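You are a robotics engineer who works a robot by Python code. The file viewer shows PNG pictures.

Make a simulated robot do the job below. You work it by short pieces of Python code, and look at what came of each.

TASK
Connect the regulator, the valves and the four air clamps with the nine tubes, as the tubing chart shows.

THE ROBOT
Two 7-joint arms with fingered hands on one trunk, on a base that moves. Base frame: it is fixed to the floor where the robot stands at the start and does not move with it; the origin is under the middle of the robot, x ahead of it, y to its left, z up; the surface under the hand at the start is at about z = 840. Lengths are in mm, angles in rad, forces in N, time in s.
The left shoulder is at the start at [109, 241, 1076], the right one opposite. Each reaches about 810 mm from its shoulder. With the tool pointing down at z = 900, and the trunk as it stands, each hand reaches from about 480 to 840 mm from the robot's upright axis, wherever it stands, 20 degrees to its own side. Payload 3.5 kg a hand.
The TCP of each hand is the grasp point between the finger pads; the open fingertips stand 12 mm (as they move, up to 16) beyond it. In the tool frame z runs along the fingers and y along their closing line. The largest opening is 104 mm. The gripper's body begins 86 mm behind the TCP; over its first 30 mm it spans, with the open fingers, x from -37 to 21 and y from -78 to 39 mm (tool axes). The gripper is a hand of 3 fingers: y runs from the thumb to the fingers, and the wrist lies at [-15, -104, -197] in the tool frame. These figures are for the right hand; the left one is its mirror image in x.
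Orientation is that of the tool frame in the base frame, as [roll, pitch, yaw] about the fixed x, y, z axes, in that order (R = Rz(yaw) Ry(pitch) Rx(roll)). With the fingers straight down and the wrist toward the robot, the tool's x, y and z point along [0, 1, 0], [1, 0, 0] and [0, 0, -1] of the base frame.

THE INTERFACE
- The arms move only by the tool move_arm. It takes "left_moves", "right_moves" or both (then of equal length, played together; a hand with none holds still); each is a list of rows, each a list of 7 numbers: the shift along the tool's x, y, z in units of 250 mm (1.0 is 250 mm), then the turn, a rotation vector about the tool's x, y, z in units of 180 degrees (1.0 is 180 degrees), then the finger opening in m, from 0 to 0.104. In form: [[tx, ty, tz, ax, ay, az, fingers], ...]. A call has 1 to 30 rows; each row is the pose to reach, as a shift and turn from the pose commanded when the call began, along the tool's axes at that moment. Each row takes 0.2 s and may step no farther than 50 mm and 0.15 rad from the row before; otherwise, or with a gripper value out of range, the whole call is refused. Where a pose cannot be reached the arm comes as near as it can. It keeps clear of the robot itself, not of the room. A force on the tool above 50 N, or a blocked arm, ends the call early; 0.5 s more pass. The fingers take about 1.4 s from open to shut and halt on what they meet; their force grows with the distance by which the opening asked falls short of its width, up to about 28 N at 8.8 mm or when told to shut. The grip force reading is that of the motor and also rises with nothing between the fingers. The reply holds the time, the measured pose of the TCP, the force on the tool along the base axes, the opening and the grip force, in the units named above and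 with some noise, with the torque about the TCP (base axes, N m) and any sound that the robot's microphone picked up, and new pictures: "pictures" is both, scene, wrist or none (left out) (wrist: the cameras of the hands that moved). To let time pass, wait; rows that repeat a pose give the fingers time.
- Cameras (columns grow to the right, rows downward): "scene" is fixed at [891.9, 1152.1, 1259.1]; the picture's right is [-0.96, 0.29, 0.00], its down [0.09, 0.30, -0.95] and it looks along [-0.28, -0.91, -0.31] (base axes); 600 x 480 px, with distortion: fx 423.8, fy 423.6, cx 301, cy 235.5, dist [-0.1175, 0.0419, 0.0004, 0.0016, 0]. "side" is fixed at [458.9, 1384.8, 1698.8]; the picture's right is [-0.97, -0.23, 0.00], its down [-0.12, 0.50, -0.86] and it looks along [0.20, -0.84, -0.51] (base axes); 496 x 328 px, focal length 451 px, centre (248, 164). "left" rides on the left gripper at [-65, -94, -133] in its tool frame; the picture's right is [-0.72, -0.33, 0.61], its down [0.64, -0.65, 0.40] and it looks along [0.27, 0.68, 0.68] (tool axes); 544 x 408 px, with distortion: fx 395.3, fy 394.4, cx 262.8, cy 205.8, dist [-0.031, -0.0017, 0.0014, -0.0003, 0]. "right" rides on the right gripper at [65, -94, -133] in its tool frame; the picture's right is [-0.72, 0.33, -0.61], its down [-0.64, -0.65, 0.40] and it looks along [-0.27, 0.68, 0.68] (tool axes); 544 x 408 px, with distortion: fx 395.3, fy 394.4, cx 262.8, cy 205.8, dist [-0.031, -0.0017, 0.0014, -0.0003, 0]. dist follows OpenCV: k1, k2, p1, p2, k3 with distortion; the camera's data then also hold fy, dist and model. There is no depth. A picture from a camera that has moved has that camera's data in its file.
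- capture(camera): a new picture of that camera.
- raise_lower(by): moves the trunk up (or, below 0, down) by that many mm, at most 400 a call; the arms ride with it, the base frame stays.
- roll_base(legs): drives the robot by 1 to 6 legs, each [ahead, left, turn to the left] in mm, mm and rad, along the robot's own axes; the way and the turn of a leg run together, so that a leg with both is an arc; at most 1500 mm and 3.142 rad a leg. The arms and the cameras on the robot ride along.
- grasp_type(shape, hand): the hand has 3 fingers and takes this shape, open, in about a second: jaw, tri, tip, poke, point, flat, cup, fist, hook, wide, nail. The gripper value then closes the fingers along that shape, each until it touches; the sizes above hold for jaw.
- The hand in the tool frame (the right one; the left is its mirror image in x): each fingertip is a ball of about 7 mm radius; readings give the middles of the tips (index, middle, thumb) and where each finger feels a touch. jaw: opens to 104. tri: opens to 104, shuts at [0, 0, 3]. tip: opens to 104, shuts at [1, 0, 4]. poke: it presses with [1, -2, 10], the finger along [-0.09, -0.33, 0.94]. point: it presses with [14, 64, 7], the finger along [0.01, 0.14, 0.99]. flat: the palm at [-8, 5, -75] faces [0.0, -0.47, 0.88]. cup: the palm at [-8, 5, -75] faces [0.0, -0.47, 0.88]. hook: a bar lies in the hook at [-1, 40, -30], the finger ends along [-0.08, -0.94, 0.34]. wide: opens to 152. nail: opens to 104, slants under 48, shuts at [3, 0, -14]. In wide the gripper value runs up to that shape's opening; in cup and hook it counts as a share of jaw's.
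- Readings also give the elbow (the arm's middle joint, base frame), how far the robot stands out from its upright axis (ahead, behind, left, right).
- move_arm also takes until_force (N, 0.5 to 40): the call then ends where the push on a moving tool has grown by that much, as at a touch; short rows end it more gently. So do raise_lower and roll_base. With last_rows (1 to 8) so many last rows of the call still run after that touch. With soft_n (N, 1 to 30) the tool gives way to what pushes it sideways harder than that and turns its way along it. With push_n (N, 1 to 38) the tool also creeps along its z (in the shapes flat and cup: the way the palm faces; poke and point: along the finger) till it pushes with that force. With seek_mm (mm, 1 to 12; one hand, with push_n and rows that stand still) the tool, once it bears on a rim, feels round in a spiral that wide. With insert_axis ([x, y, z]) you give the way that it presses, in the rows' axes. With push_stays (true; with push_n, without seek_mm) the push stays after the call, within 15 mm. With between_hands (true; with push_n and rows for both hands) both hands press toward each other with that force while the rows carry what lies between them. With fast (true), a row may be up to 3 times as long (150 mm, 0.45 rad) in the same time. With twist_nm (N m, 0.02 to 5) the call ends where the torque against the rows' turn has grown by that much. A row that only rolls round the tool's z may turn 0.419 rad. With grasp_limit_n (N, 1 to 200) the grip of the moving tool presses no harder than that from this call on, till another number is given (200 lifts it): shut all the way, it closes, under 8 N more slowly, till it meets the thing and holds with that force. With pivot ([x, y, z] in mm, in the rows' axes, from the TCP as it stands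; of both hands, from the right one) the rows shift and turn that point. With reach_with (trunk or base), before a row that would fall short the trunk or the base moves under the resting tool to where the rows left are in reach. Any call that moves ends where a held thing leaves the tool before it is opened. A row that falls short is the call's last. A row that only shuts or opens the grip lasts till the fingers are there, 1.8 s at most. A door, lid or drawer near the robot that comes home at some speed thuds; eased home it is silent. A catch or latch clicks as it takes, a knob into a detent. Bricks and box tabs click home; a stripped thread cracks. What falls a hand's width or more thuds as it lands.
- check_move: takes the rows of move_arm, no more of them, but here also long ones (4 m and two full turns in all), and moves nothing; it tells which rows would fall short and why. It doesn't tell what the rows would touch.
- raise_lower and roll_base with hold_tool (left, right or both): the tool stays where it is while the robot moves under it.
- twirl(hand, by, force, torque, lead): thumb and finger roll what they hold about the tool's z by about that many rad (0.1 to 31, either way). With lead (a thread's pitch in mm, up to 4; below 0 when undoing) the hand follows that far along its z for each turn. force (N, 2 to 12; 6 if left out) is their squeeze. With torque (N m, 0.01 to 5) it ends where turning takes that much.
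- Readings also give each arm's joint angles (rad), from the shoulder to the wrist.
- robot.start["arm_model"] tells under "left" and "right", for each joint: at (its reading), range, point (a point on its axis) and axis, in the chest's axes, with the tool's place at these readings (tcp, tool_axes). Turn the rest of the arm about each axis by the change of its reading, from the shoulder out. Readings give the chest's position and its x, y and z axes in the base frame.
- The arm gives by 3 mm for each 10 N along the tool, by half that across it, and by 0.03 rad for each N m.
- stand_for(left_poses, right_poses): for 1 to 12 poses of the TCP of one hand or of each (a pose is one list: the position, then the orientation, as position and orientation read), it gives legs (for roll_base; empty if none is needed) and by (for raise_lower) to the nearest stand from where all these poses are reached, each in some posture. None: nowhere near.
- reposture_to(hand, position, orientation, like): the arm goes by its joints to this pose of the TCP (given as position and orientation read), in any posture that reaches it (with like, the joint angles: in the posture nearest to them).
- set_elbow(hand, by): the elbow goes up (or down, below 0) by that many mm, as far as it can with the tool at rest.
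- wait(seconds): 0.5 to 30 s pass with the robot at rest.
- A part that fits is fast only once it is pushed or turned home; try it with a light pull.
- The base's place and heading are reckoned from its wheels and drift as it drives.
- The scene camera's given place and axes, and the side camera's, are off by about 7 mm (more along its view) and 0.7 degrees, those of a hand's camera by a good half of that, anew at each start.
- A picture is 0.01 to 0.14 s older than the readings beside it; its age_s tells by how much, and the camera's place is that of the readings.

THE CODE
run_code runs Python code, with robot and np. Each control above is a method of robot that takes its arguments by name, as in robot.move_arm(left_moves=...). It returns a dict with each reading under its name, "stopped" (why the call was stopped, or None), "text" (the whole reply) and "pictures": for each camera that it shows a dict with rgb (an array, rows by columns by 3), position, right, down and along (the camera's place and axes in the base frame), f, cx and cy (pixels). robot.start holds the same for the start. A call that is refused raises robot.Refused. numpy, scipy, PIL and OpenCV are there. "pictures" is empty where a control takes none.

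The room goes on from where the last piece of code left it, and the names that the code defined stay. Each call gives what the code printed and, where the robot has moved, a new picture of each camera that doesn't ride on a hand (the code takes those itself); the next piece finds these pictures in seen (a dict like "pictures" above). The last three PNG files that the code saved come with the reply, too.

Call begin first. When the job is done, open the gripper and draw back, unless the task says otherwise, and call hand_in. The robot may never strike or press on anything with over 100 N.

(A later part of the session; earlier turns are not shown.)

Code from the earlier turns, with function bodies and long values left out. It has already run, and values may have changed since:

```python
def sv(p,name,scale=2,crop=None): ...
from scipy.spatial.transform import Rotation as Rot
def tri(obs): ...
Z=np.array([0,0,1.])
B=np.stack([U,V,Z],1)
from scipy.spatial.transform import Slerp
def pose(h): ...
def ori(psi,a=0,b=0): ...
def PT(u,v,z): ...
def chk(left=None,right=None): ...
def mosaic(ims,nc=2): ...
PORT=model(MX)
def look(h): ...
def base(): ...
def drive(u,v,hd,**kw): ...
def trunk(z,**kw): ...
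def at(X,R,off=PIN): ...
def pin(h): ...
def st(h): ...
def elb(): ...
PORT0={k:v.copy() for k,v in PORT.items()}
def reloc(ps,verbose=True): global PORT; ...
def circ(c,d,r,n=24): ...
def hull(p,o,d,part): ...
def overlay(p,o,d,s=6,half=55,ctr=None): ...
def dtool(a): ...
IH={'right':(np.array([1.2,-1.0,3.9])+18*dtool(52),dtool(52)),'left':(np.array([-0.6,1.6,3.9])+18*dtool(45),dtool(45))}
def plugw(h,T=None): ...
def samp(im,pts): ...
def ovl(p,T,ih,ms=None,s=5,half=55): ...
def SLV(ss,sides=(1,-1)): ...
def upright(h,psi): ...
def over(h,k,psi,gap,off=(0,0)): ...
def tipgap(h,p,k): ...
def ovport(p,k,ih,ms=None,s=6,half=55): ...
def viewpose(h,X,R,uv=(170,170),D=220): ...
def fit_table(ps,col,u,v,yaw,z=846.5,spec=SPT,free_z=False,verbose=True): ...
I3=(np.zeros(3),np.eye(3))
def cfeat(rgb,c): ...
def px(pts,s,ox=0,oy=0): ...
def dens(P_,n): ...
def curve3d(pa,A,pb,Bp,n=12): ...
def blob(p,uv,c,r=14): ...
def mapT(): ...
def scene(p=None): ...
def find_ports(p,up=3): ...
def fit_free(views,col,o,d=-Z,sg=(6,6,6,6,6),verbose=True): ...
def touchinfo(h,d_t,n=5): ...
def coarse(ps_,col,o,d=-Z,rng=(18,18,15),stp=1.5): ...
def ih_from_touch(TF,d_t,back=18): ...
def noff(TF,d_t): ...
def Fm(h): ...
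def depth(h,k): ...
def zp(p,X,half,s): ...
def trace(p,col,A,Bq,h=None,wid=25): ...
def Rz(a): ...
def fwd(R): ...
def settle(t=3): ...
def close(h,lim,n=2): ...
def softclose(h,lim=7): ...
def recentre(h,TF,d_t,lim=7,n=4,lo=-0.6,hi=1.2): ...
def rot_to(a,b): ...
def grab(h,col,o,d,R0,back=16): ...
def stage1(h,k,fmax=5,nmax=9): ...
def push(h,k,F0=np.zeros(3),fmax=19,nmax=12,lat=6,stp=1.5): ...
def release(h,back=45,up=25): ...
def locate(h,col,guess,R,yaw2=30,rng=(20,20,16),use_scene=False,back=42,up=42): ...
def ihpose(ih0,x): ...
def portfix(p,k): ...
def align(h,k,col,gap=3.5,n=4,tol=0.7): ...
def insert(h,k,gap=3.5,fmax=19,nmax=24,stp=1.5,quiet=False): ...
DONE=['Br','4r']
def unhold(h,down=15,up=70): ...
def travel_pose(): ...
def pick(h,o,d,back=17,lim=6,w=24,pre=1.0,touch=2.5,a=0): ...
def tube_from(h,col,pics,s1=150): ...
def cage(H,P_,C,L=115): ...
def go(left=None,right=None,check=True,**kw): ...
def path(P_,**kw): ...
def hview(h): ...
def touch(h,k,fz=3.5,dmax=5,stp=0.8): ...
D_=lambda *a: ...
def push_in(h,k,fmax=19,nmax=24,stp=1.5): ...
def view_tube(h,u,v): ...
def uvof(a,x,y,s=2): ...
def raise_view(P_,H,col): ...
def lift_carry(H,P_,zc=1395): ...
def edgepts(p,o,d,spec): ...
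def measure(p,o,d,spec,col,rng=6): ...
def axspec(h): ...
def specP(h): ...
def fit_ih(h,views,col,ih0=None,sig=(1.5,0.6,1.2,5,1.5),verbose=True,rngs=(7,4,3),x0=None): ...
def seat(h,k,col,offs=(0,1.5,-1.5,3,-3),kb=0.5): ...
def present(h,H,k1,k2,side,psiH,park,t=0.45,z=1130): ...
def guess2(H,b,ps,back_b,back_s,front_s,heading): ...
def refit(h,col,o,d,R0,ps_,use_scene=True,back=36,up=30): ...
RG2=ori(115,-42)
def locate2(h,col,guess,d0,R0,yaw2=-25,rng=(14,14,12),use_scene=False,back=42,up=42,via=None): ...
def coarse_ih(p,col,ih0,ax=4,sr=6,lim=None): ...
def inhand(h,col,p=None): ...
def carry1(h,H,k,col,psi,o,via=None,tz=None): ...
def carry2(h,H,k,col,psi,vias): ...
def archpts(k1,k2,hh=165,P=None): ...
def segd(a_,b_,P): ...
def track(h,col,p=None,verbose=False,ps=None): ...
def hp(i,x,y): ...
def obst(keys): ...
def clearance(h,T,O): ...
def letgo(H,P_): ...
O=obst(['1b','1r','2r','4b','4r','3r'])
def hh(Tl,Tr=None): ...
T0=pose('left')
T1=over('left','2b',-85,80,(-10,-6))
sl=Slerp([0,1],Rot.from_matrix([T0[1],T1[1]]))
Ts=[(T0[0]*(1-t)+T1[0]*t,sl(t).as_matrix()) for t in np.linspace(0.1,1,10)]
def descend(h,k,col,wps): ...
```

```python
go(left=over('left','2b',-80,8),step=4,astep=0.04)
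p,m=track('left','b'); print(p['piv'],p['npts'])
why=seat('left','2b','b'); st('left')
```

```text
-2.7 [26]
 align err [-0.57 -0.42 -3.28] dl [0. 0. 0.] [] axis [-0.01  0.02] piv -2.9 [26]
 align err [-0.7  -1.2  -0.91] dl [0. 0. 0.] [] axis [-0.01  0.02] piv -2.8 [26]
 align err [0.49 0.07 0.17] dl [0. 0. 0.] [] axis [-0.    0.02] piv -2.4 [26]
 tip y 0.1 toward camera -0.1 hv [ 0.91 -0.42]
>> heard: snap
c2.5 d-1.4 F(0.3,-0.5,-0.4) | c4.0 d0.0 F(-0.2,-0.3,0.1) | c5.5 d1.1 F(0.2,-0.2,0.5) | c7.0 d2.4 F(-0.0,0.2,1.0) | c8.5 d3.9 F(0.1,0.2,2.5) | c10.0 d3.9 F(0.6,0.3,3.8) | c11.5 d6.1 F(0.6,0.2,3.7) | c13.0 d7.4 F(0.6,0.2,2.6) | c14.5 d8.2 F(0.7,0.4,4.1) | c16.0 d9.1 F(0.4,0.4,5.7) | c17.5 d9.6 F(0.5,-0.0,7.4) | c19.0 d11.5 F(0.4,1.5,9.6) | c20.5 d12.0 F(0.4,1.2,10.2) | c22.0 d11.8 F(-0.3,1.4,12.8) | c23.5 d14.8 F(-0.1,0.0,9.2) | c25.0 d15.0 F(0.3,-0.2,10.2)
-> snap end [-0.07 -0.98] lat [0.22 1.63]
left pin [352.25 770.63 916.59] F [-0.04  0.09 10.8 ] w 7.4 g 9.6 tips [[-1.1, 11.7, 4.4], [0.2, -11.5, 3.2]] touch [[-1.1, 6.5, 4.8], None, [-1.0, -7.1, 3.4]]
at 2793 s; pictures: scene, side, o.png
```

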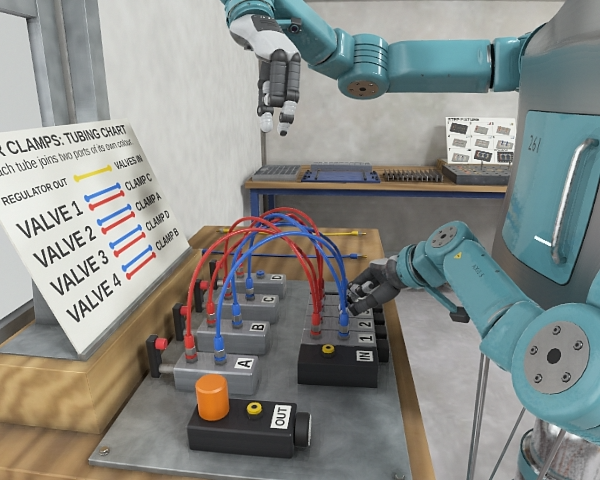

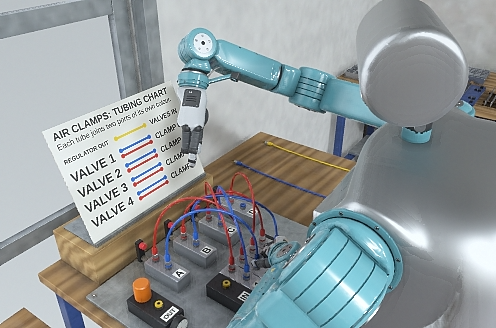

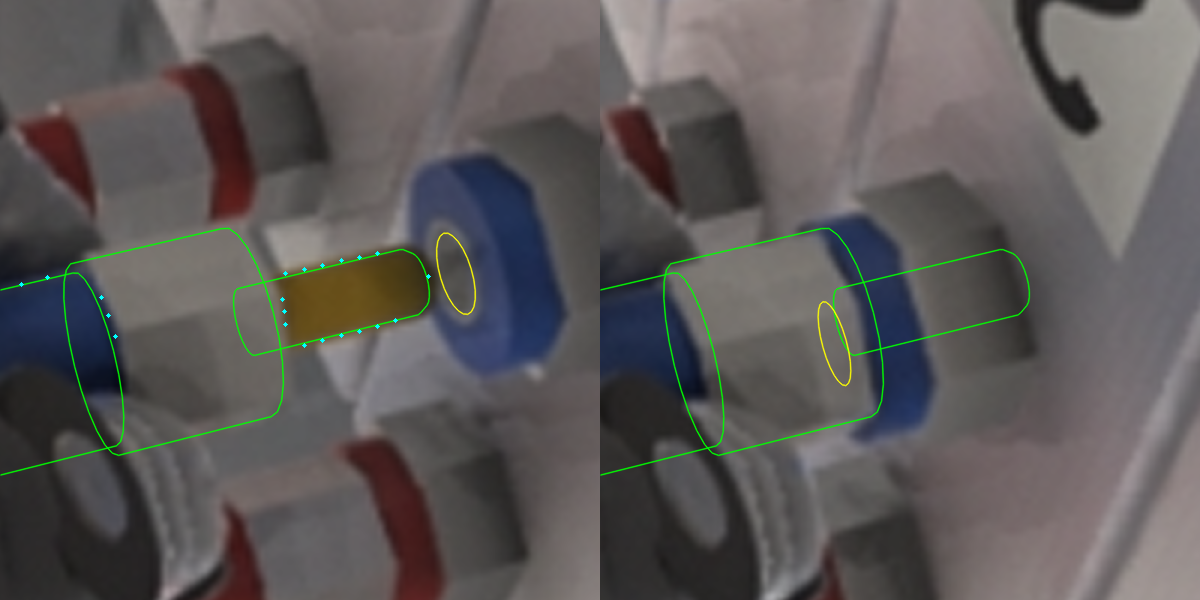

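```python
release('left',35,35); DONE.append('2b'); st('left')
a=look('left')
u0,v0,hd=base(); drive(u0-90,v0,hd)
X=pin('left'); print(X)
go(left=at(PT(X[0]+25,X[1]+20,1020),ori(-85,35)),step=12,until_force=3)
go(left=at(PT(X[0]+50,X[1]+80,1120),ori(-80,10)),step=15,until_force=3)
travel_pose(); st('left'); st('right')
sv(a,'h.png',1.5); sv(scene(),'s.png',2)
```

```text
left pin [324.62 768.06 942.38] F [ 0.73  0.84 -0.4 ] w 24.0 g 0.0 tips [[0.2, 20.6, 4.0], [-1.1, -21.1, 2.3]] touch None
base [-117.7  849.9    4.5]
[232.29 765.98 942.97]
left off by 3.8 0.003
left off by 4.1 0.007
left pin [ 271.02 1014.44 1171.2 ] F [-0.29 -0.34 -0.2 ] w 22.2 g 0.0 tips [[-0.1, 18.9, 4.1], [0.0, -19.8, 2.7]] touch None
right pin [ 310.85  751.44 1169.2 ] F [ 0.15 -0.37  0.  ] w 39.7 g 0.0 tips [[0.3, 27.0, 3.7], [-0.2, -28.0, 2.5]] touch None
at 2812 s; pictures: scene, side, h.png, s.png
```

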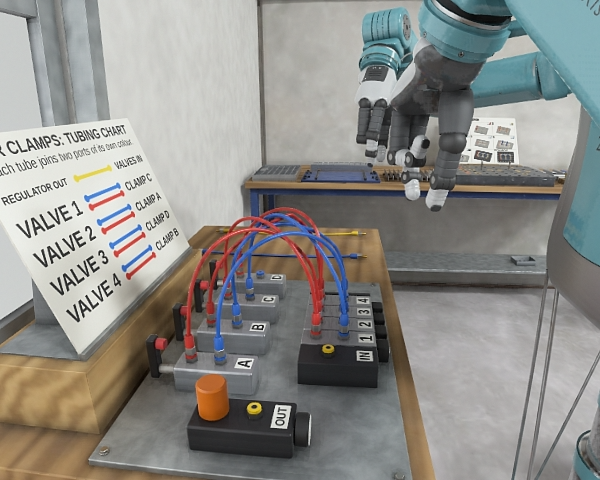

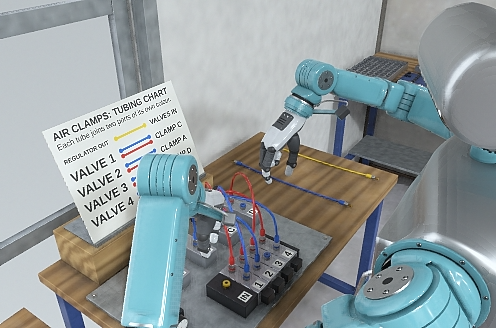

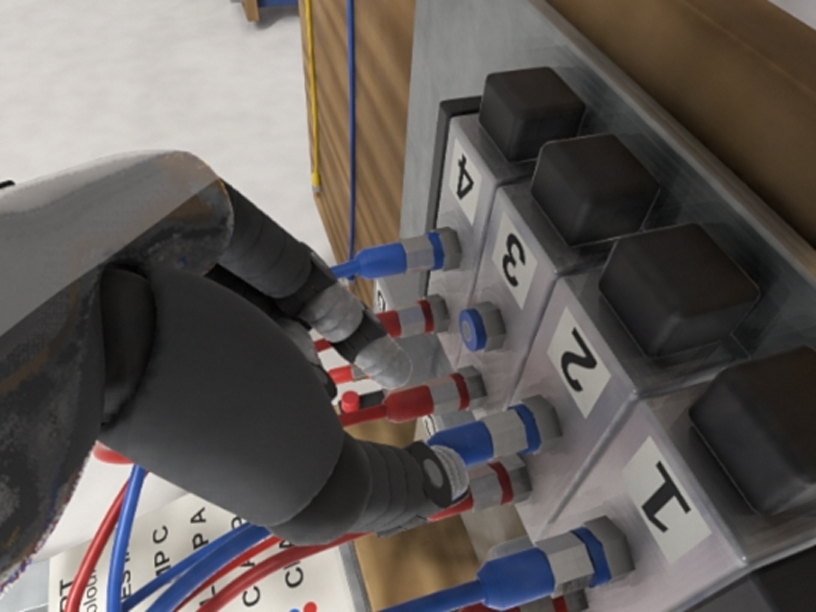

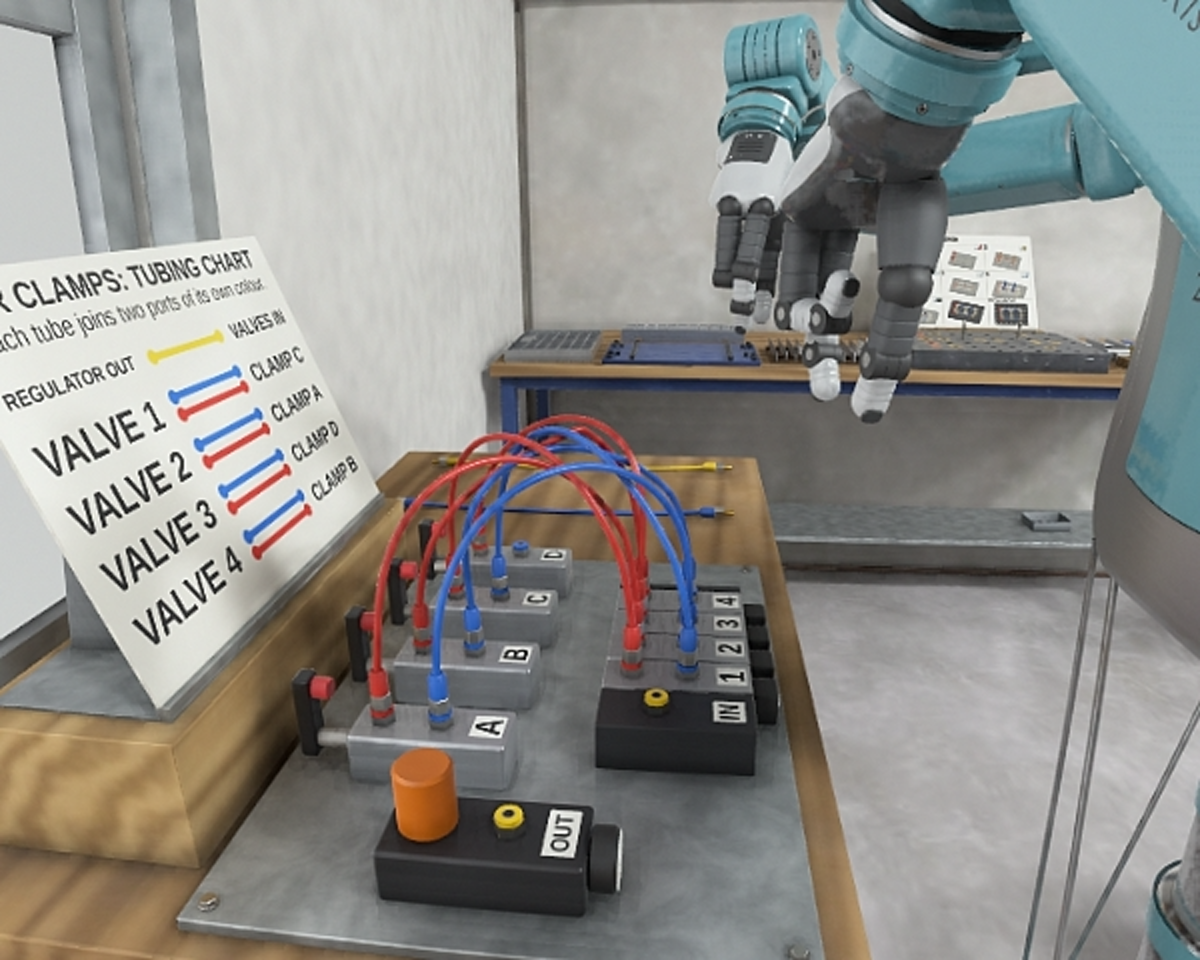

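```python
drive(-20,331,0); trunk(1262)
a=view_tube('right',328,331); sv(a,'h.png',2)
```

```text
base [-24.6 354.1  -0.6]
at 2829 s; pictures: scene, side, h.png
```

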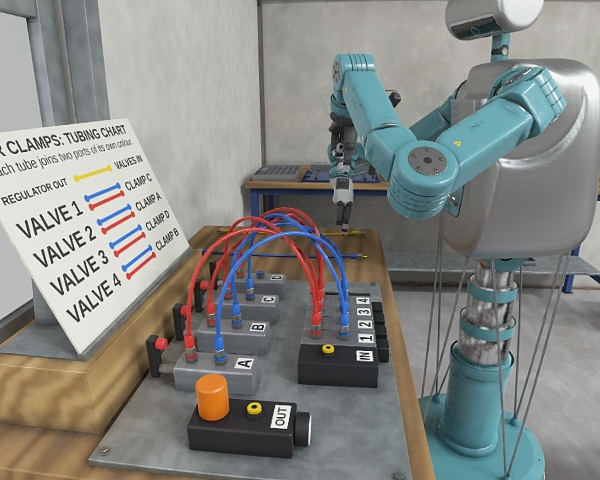

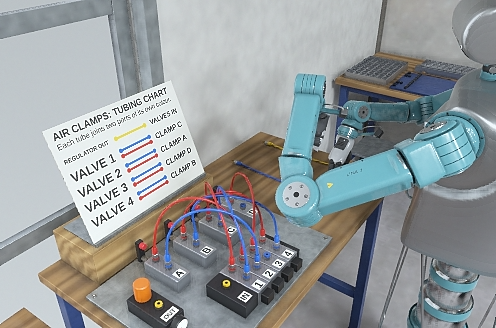

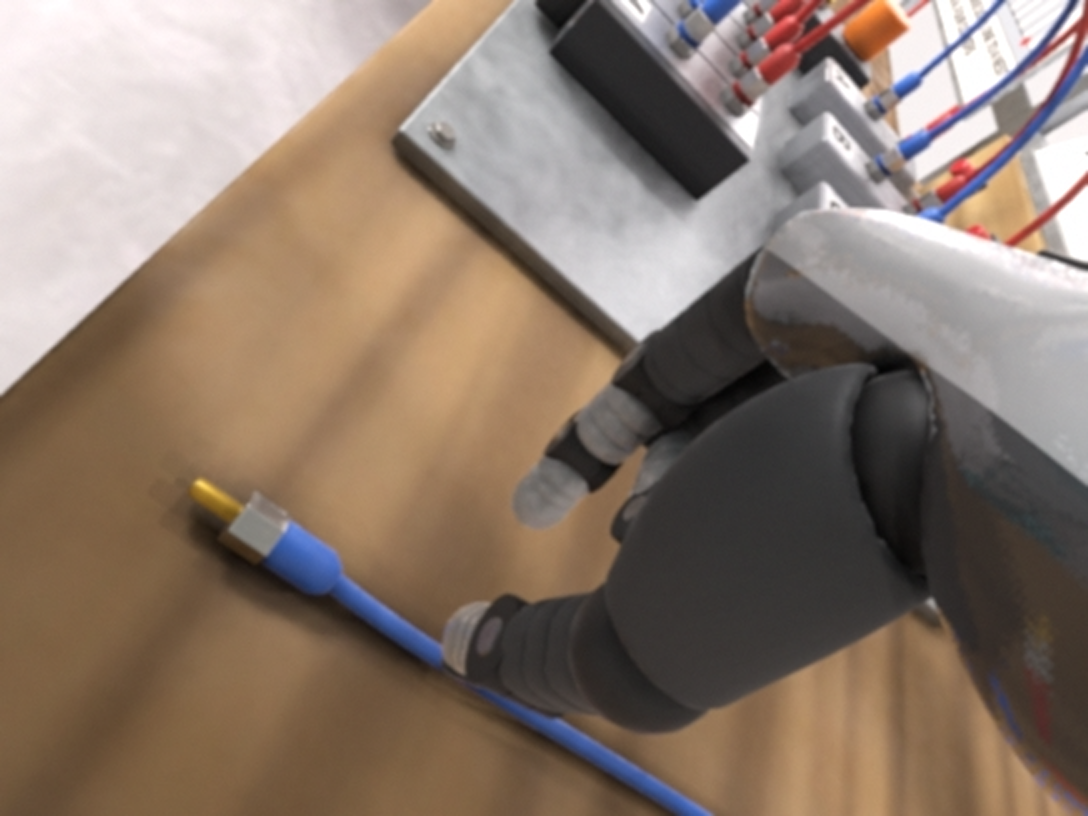

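```python
q=uvof(a,236,514); print(q)
(o,d),x,ms=fit_table([a],'b',q[0],q[1],180)
im=ovl(a,I3,(o,d),ms[0],4,55)
ok=pick('right',o,d); print(ok)
sv(im,'h.png',1)
if ok: C=raise_view('right','left','b')
```

```text
[324.82 332.52 846.5 ]
plug u,v,yaw,z,el,bias [325.34 332.56 183.06 846.5   -0.     0.52   0.25] pts [29] rms 0.13
right pin [342.52 332.19 848.2 ] F [-0.79 -0.98  3.2 ] w 25.1 g 0.0 tips [[0.3, 19.2, 4.3], [0.3, -20.1, 3.5]] touch [None, None, [3.5, -24.2, 11.9]]
right pin [344.04 333.25 848.7 ] F [ 0.71 -0.68  2.9 ] w 5.1 g 6.2 tips [[1.6, 11.9, 4.6], [0.2, -12.8, 3.3]] touch [[1.9, 9.5, 6.9], None, [-0.3, -5.8, 4.5]]
right pin [342.79 334.68 859.2 ] F [-0.56  0.31  0.6 ] w 5.5 g 5.6 tips [[0.8, 10.4, 4.7], [0.2, -12.8, 3.3]] touch [[0.9, 7.2, 4.8], None, [0.3, -5.6, 4.3]]
True
right off by 4.0 0.0
right pin [361.26 333.46 978.8 ] F [-0.56  0.31 -0.5 ] w 5.5 g 6.0 tips [[0.8, 10.4, 4.7], [0.2, -12.8, 3.3]] touch [[1.2, 6.9, 5.2], None, [-0.6, -6.1, 4.5]]
tube [-0.45, -0.0005, 0.12, 3.0] score 0.88
elbows [ 308.66  612.87 1153.9 ] [ 254.66   -7.52 1101.4 ]
at 2854 s; pictures: scene, side, h.png, o.png
```

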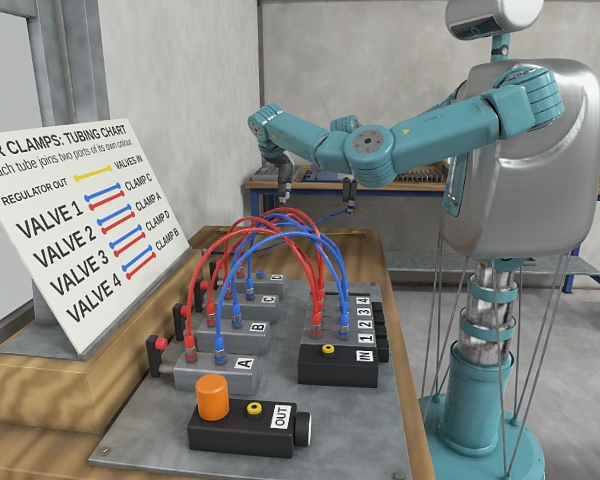

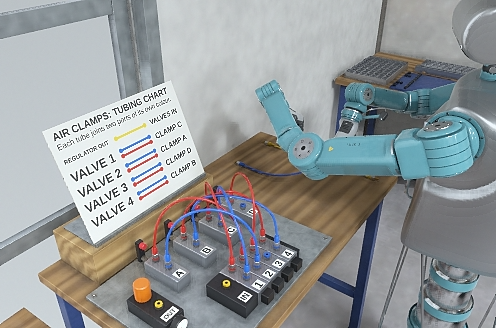

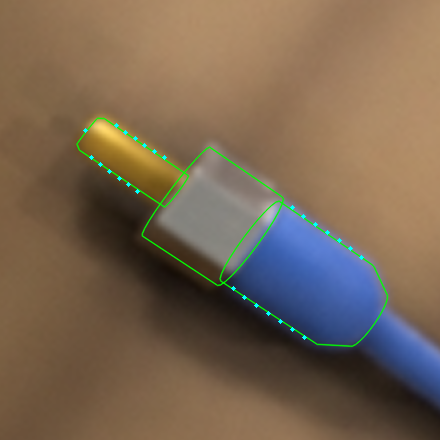

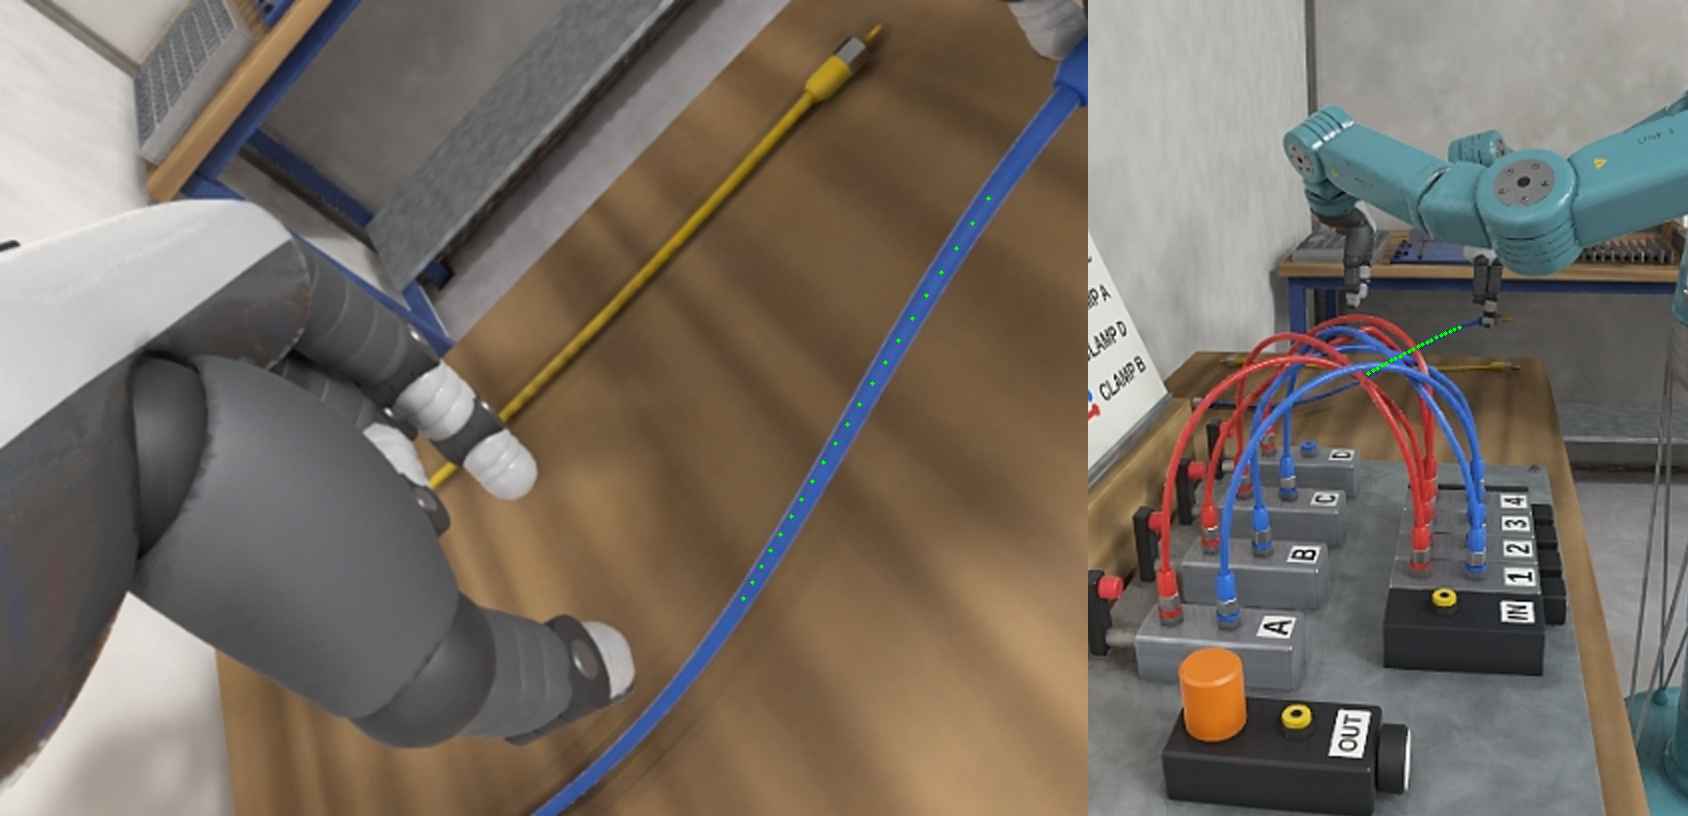

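```python
im=cage('left','right',C,L=120); st('right'); sv(im,'o.png',1)
```

```text
left off by 3.2 0.007
left pin [482.36 347.05 908.3 ] F [0.39 1.14 0.4 ] w 0.0 g 7.4 tips [[-2.5, 3.3, 4.2], [0.4, -5.7, 3.1]] touch None
right pin [361.49 333.44 978.6 ] F [-1.14  0.39  0.3 ] w 5.3 g 5.5 tips [[0.8, 11.6, 3.7], [0.1, -12.2, 3.3]] touch [[1.0, 5.4, 5.2], None, [-0.1, -7.0, 3.7]]
at 2861 s; pictures: scene, side, o.png
```

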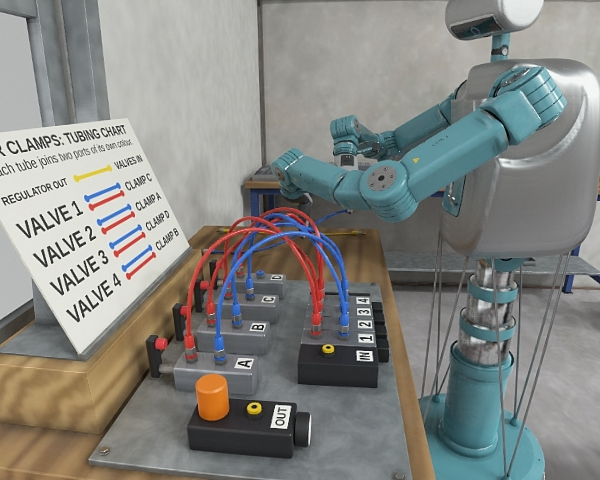

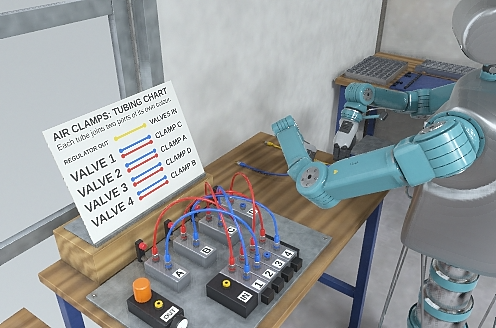

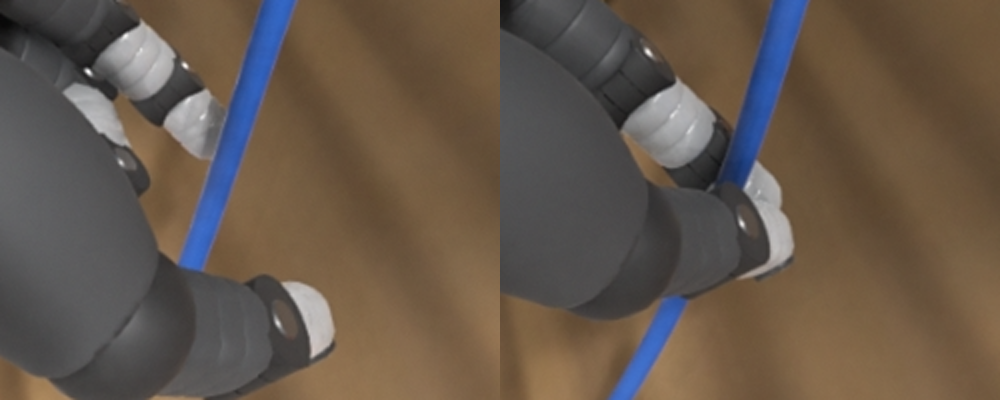

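```python
letgo('left','right'); lift_carry('left','right',zc=1398)
sv(scene(),'s.png',2); sv(mosaic([look('left'),look('right')]),'h.png',1.5); elb()
```

```text
right off by 6.0 0.009
left pin [ 445.35  374.58 1398.5 ] F [-0.62  0.72 -1.3 ] w 0.0 g 7.1 tips [[-3.0, 3.1, 3.8], [0.5, -6.5, 3.2]] touch None
right pin [ 356.63  193.19 1204.1 ] F [ 0.51  0.86 -0.7 ] w 35.5 g 0.1 tips [[0.1, 24.4, 3.1], [-0.1, -25.1, 2.6]] touch None
elbows [ 296.29  600.93 1427.8 ] [ 217.49 -102.26 1242.1 ]
at 2899 s; pictures: scene, side, s.png, h.png
```

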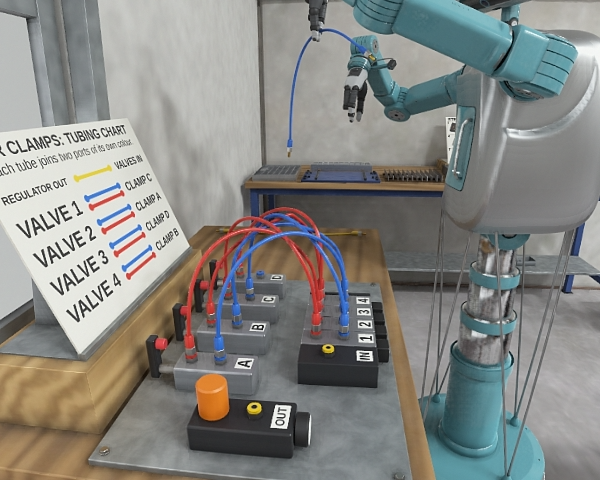

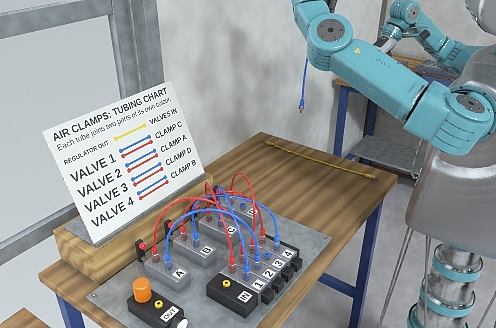

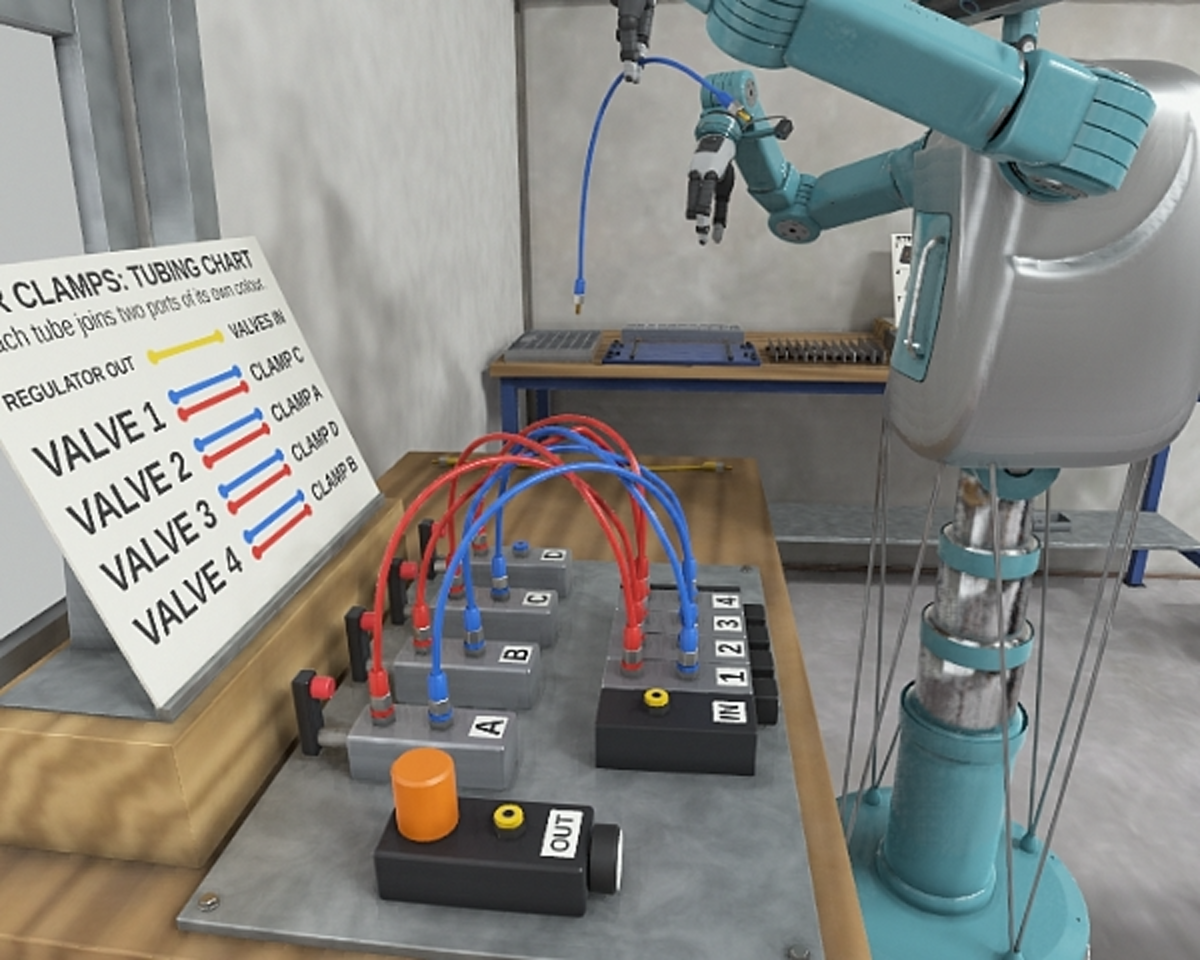

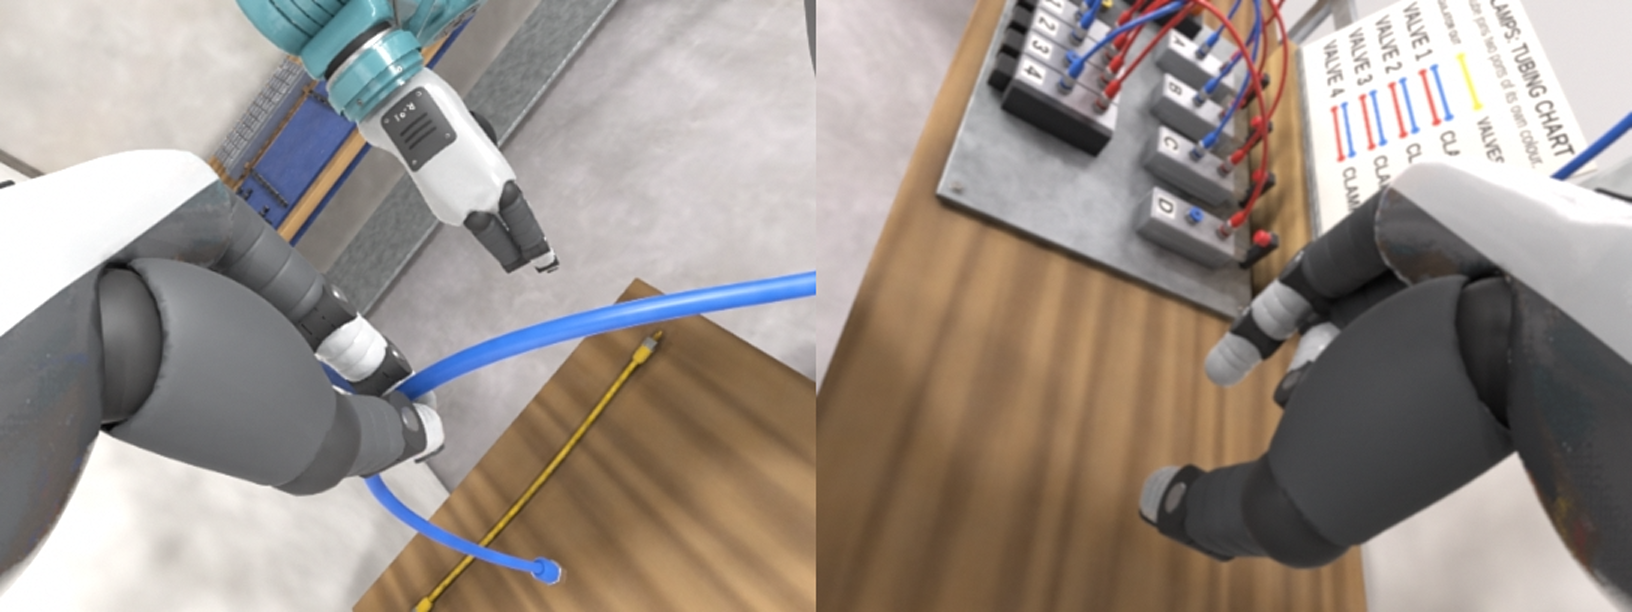

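```python
drive(-20,590,-4)
print(pin('left'),pin('right'))
for X,psi,al in [((480,570,1280),-115,5),((490,570,1280),-115,5),((490,570,1280),-120,8),((498,560,1280),-110,5)]:
    print(X,psi,al,chk(left=at(PT(*X),ori(psi,al))).split('\n')[0][:120])
print(chk(right=at(PT(490,440,1060),RG2)).split('\n')[0][:120])
sv(mosaic([look('left'),look('right')]),'h.png',1.5)
```

```text
base [-24.7 578.7  -3.4]
[ 448.24  580.88 1398.4 ] [ 351.05  403.37 1205.  ]
(480, 570, 1280) -115 5 every row is in reach
(490, 570, 1280) -115 5 every row is in reach
(490, 570, 1280) -120 8 every row is in reach
(498, 560, 1280) -110 5 every row is in reach
every row is in reach
at 2905 s; pictures: scene, side, h.png
```

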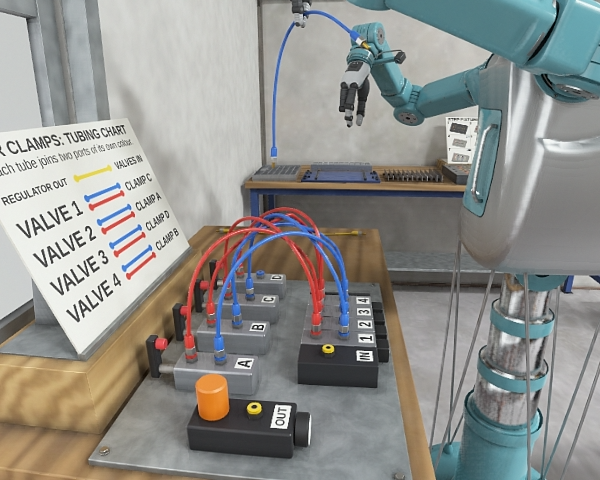

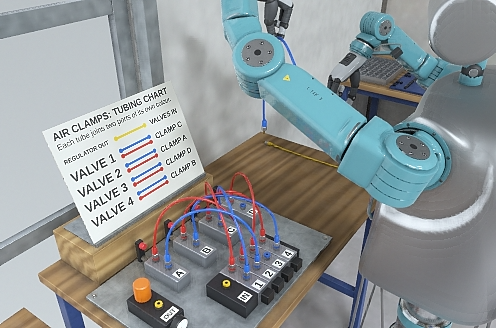

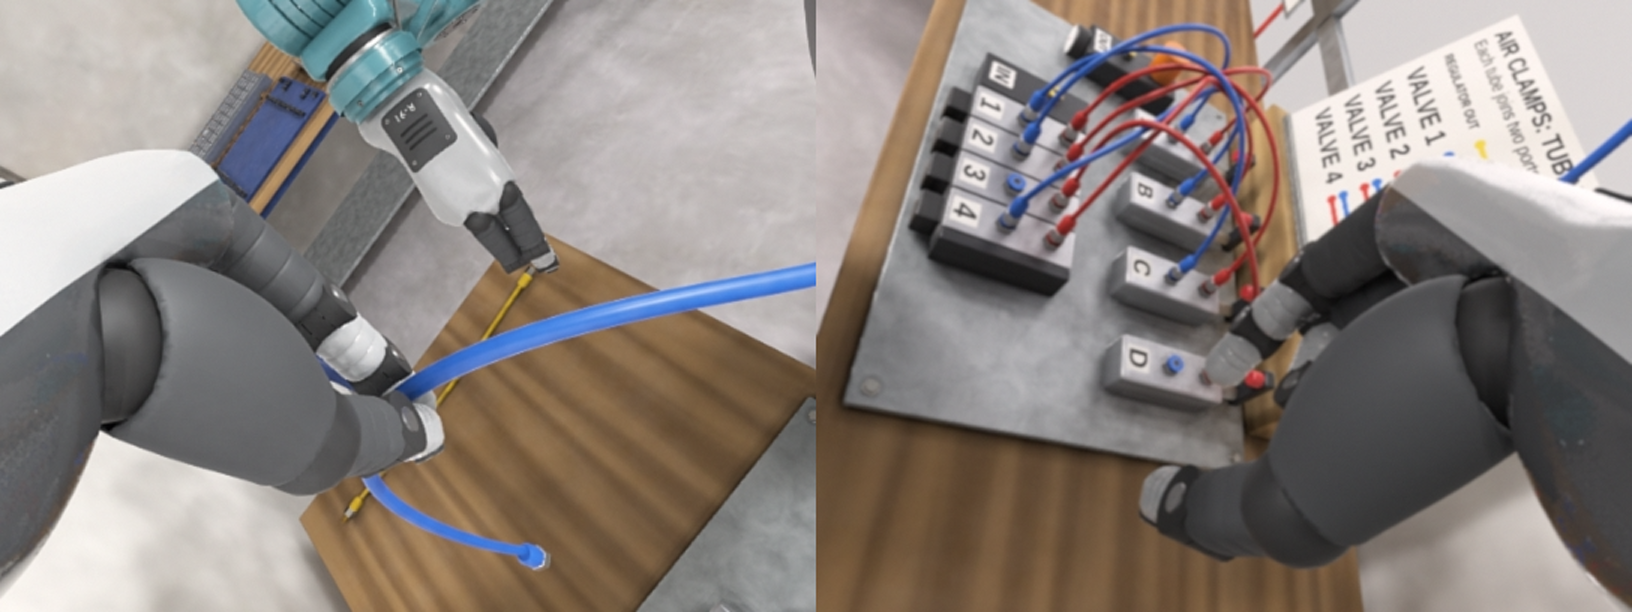

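```python
ps=scene(); b=look('left'); a=look('right')
X,e=tri([(b,px([(540,556)],1.5)[0]),(ps,np.array([274,160.]))]); print(B.T@X,e, B.T@X-pin('left'))
reloc([a])
go(left=at(PT(485,575,1280),ori(-112,3)),step=8,astep=0.04,until_force=3)
go(right=at(PT(470,430,1080),RG2),step=15,until_force=3)
settle(8); st('left'); st('right')
ps=scene(); b=look('left'); a=look('right'); reloc([a])
sv(ps,'s.png',2); sv(mosaic([a,b]),'h.png',1.5)
```

```text
[ 518.93  528.75 1132.68] [0.408107012126926, 0.40810701212688927] [  70.8   -51.87 -265.72]
map shift [-24.71  27.66] mrad -0.0
  right {'3b': [0.0, 0.0]}
right off by 3.9 0.002
left pin [ 484.81  575.17 1282.51] F [-0.15  0.37 -0.7 ] w 0.0 g 6.7 tips [[-3.0, 3.1, 3.8], [0.5, -6.5, 3.2]] touch None
right pin [ 469.59  431.98 1076.9 ] F [-0.11 -0.26  0.6 ] w 35.5 g 0.0 tips [[0.1, 24.4, 3.1], [-0.1, -25.1, 2.6]] touch None
map shift [-17.37  37.97] mrad -0.0
  right {'Db': [0.0, 0.0]}
at 2934 s; pictures: scene, side, s.png, h.png
```

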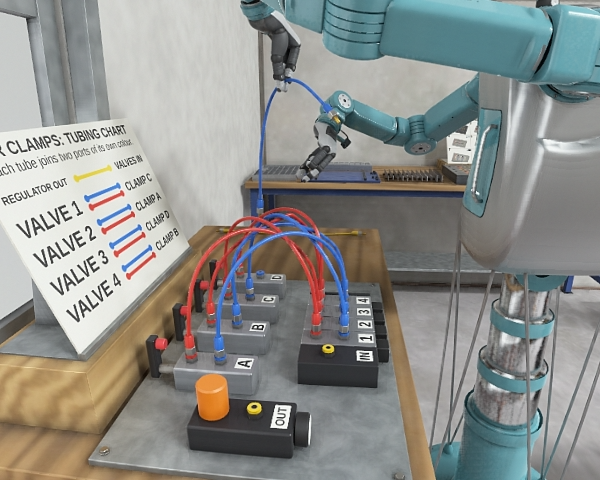

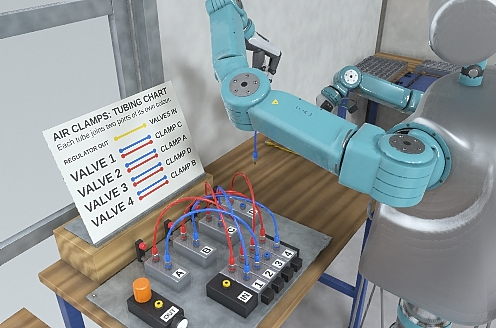

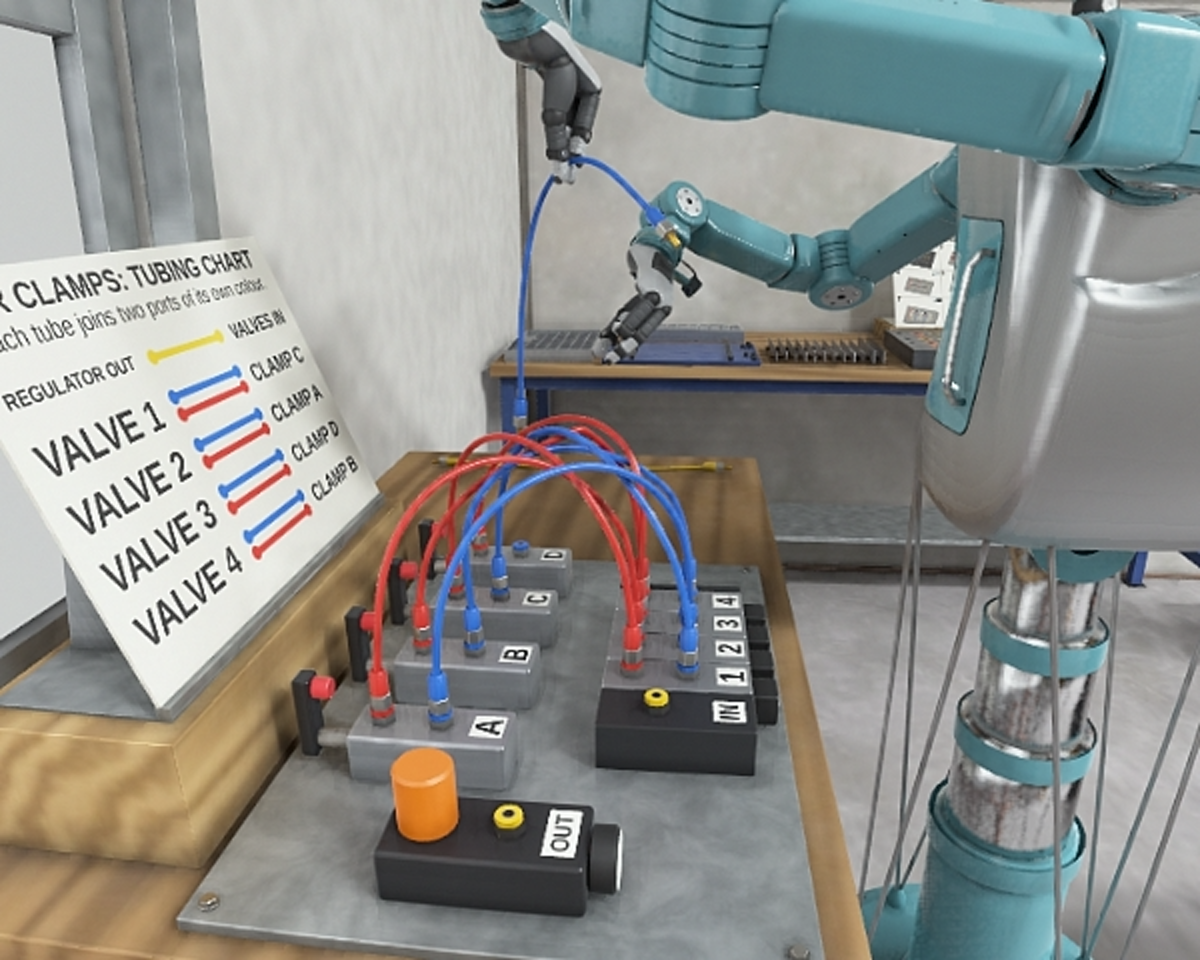

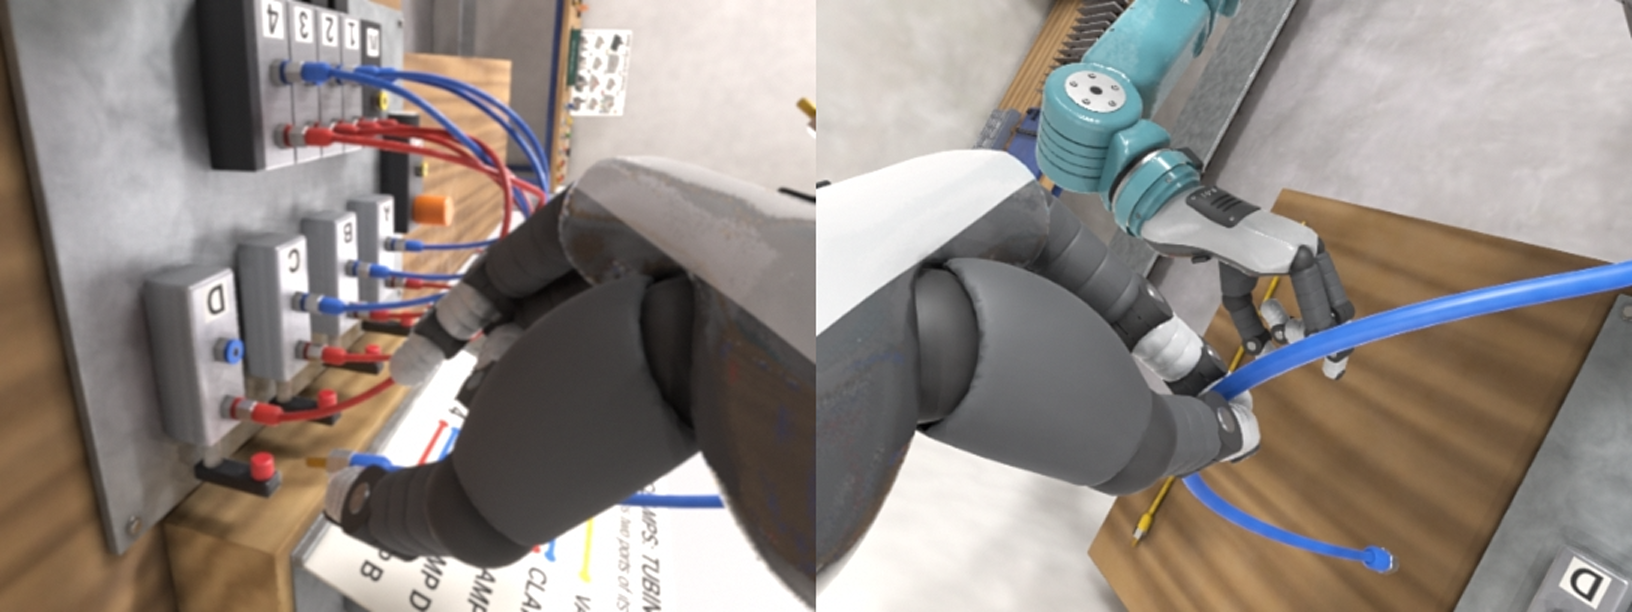

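```python
def setmap(k,X,mrad):
    global PORT
    Rr=Rot.from_euler('z',mrad/1000); PORT={j:Rr.apply(v-PORT0[k])+X for j,v in PORT0.items()}
setmap('Db',PORT['Db'].copy(),55); print(B.T@PORT['Db'],B.T@PORT['3b'])
g,e=tri([(a,px([(327,462)],1.5)[0]),(ps,px([(519,428)],2)[0]),(b,px([(1385,563)],1.5,816)[0])]); print(B.T@g,e)
o,d,ps_=locate2('right','b',g,-Z,RG2,yaw2=-22)
print(B.T@o,B.T@d); elb()
```

```text
[536.62 603.21 901.72] [347.44 732.09 901.72]
[ 547.72  521.71 1012.26] [1.6415378883158946, 7.71872987790024, 6.452562183824366]
right off by 3.4 0.006
coarse [ 549.72  523.71 1014.26] score 11.2
plug [ 551.45  523.42 1014.33] dir [ 0.1  -0.06 -0.99] pts [32, 32] rms 0.64 sd [0.24 0.12 0.17 0.48 0.51]
[ 551.45  523.42 1014.33] [ 0.1  -0.06 -0.99]
elbows [ 328.89  831.34 1366.7 ] [ 218.45  198.29 1163.4 ]
at 2946 s; pictures: scene, side, o.png
```

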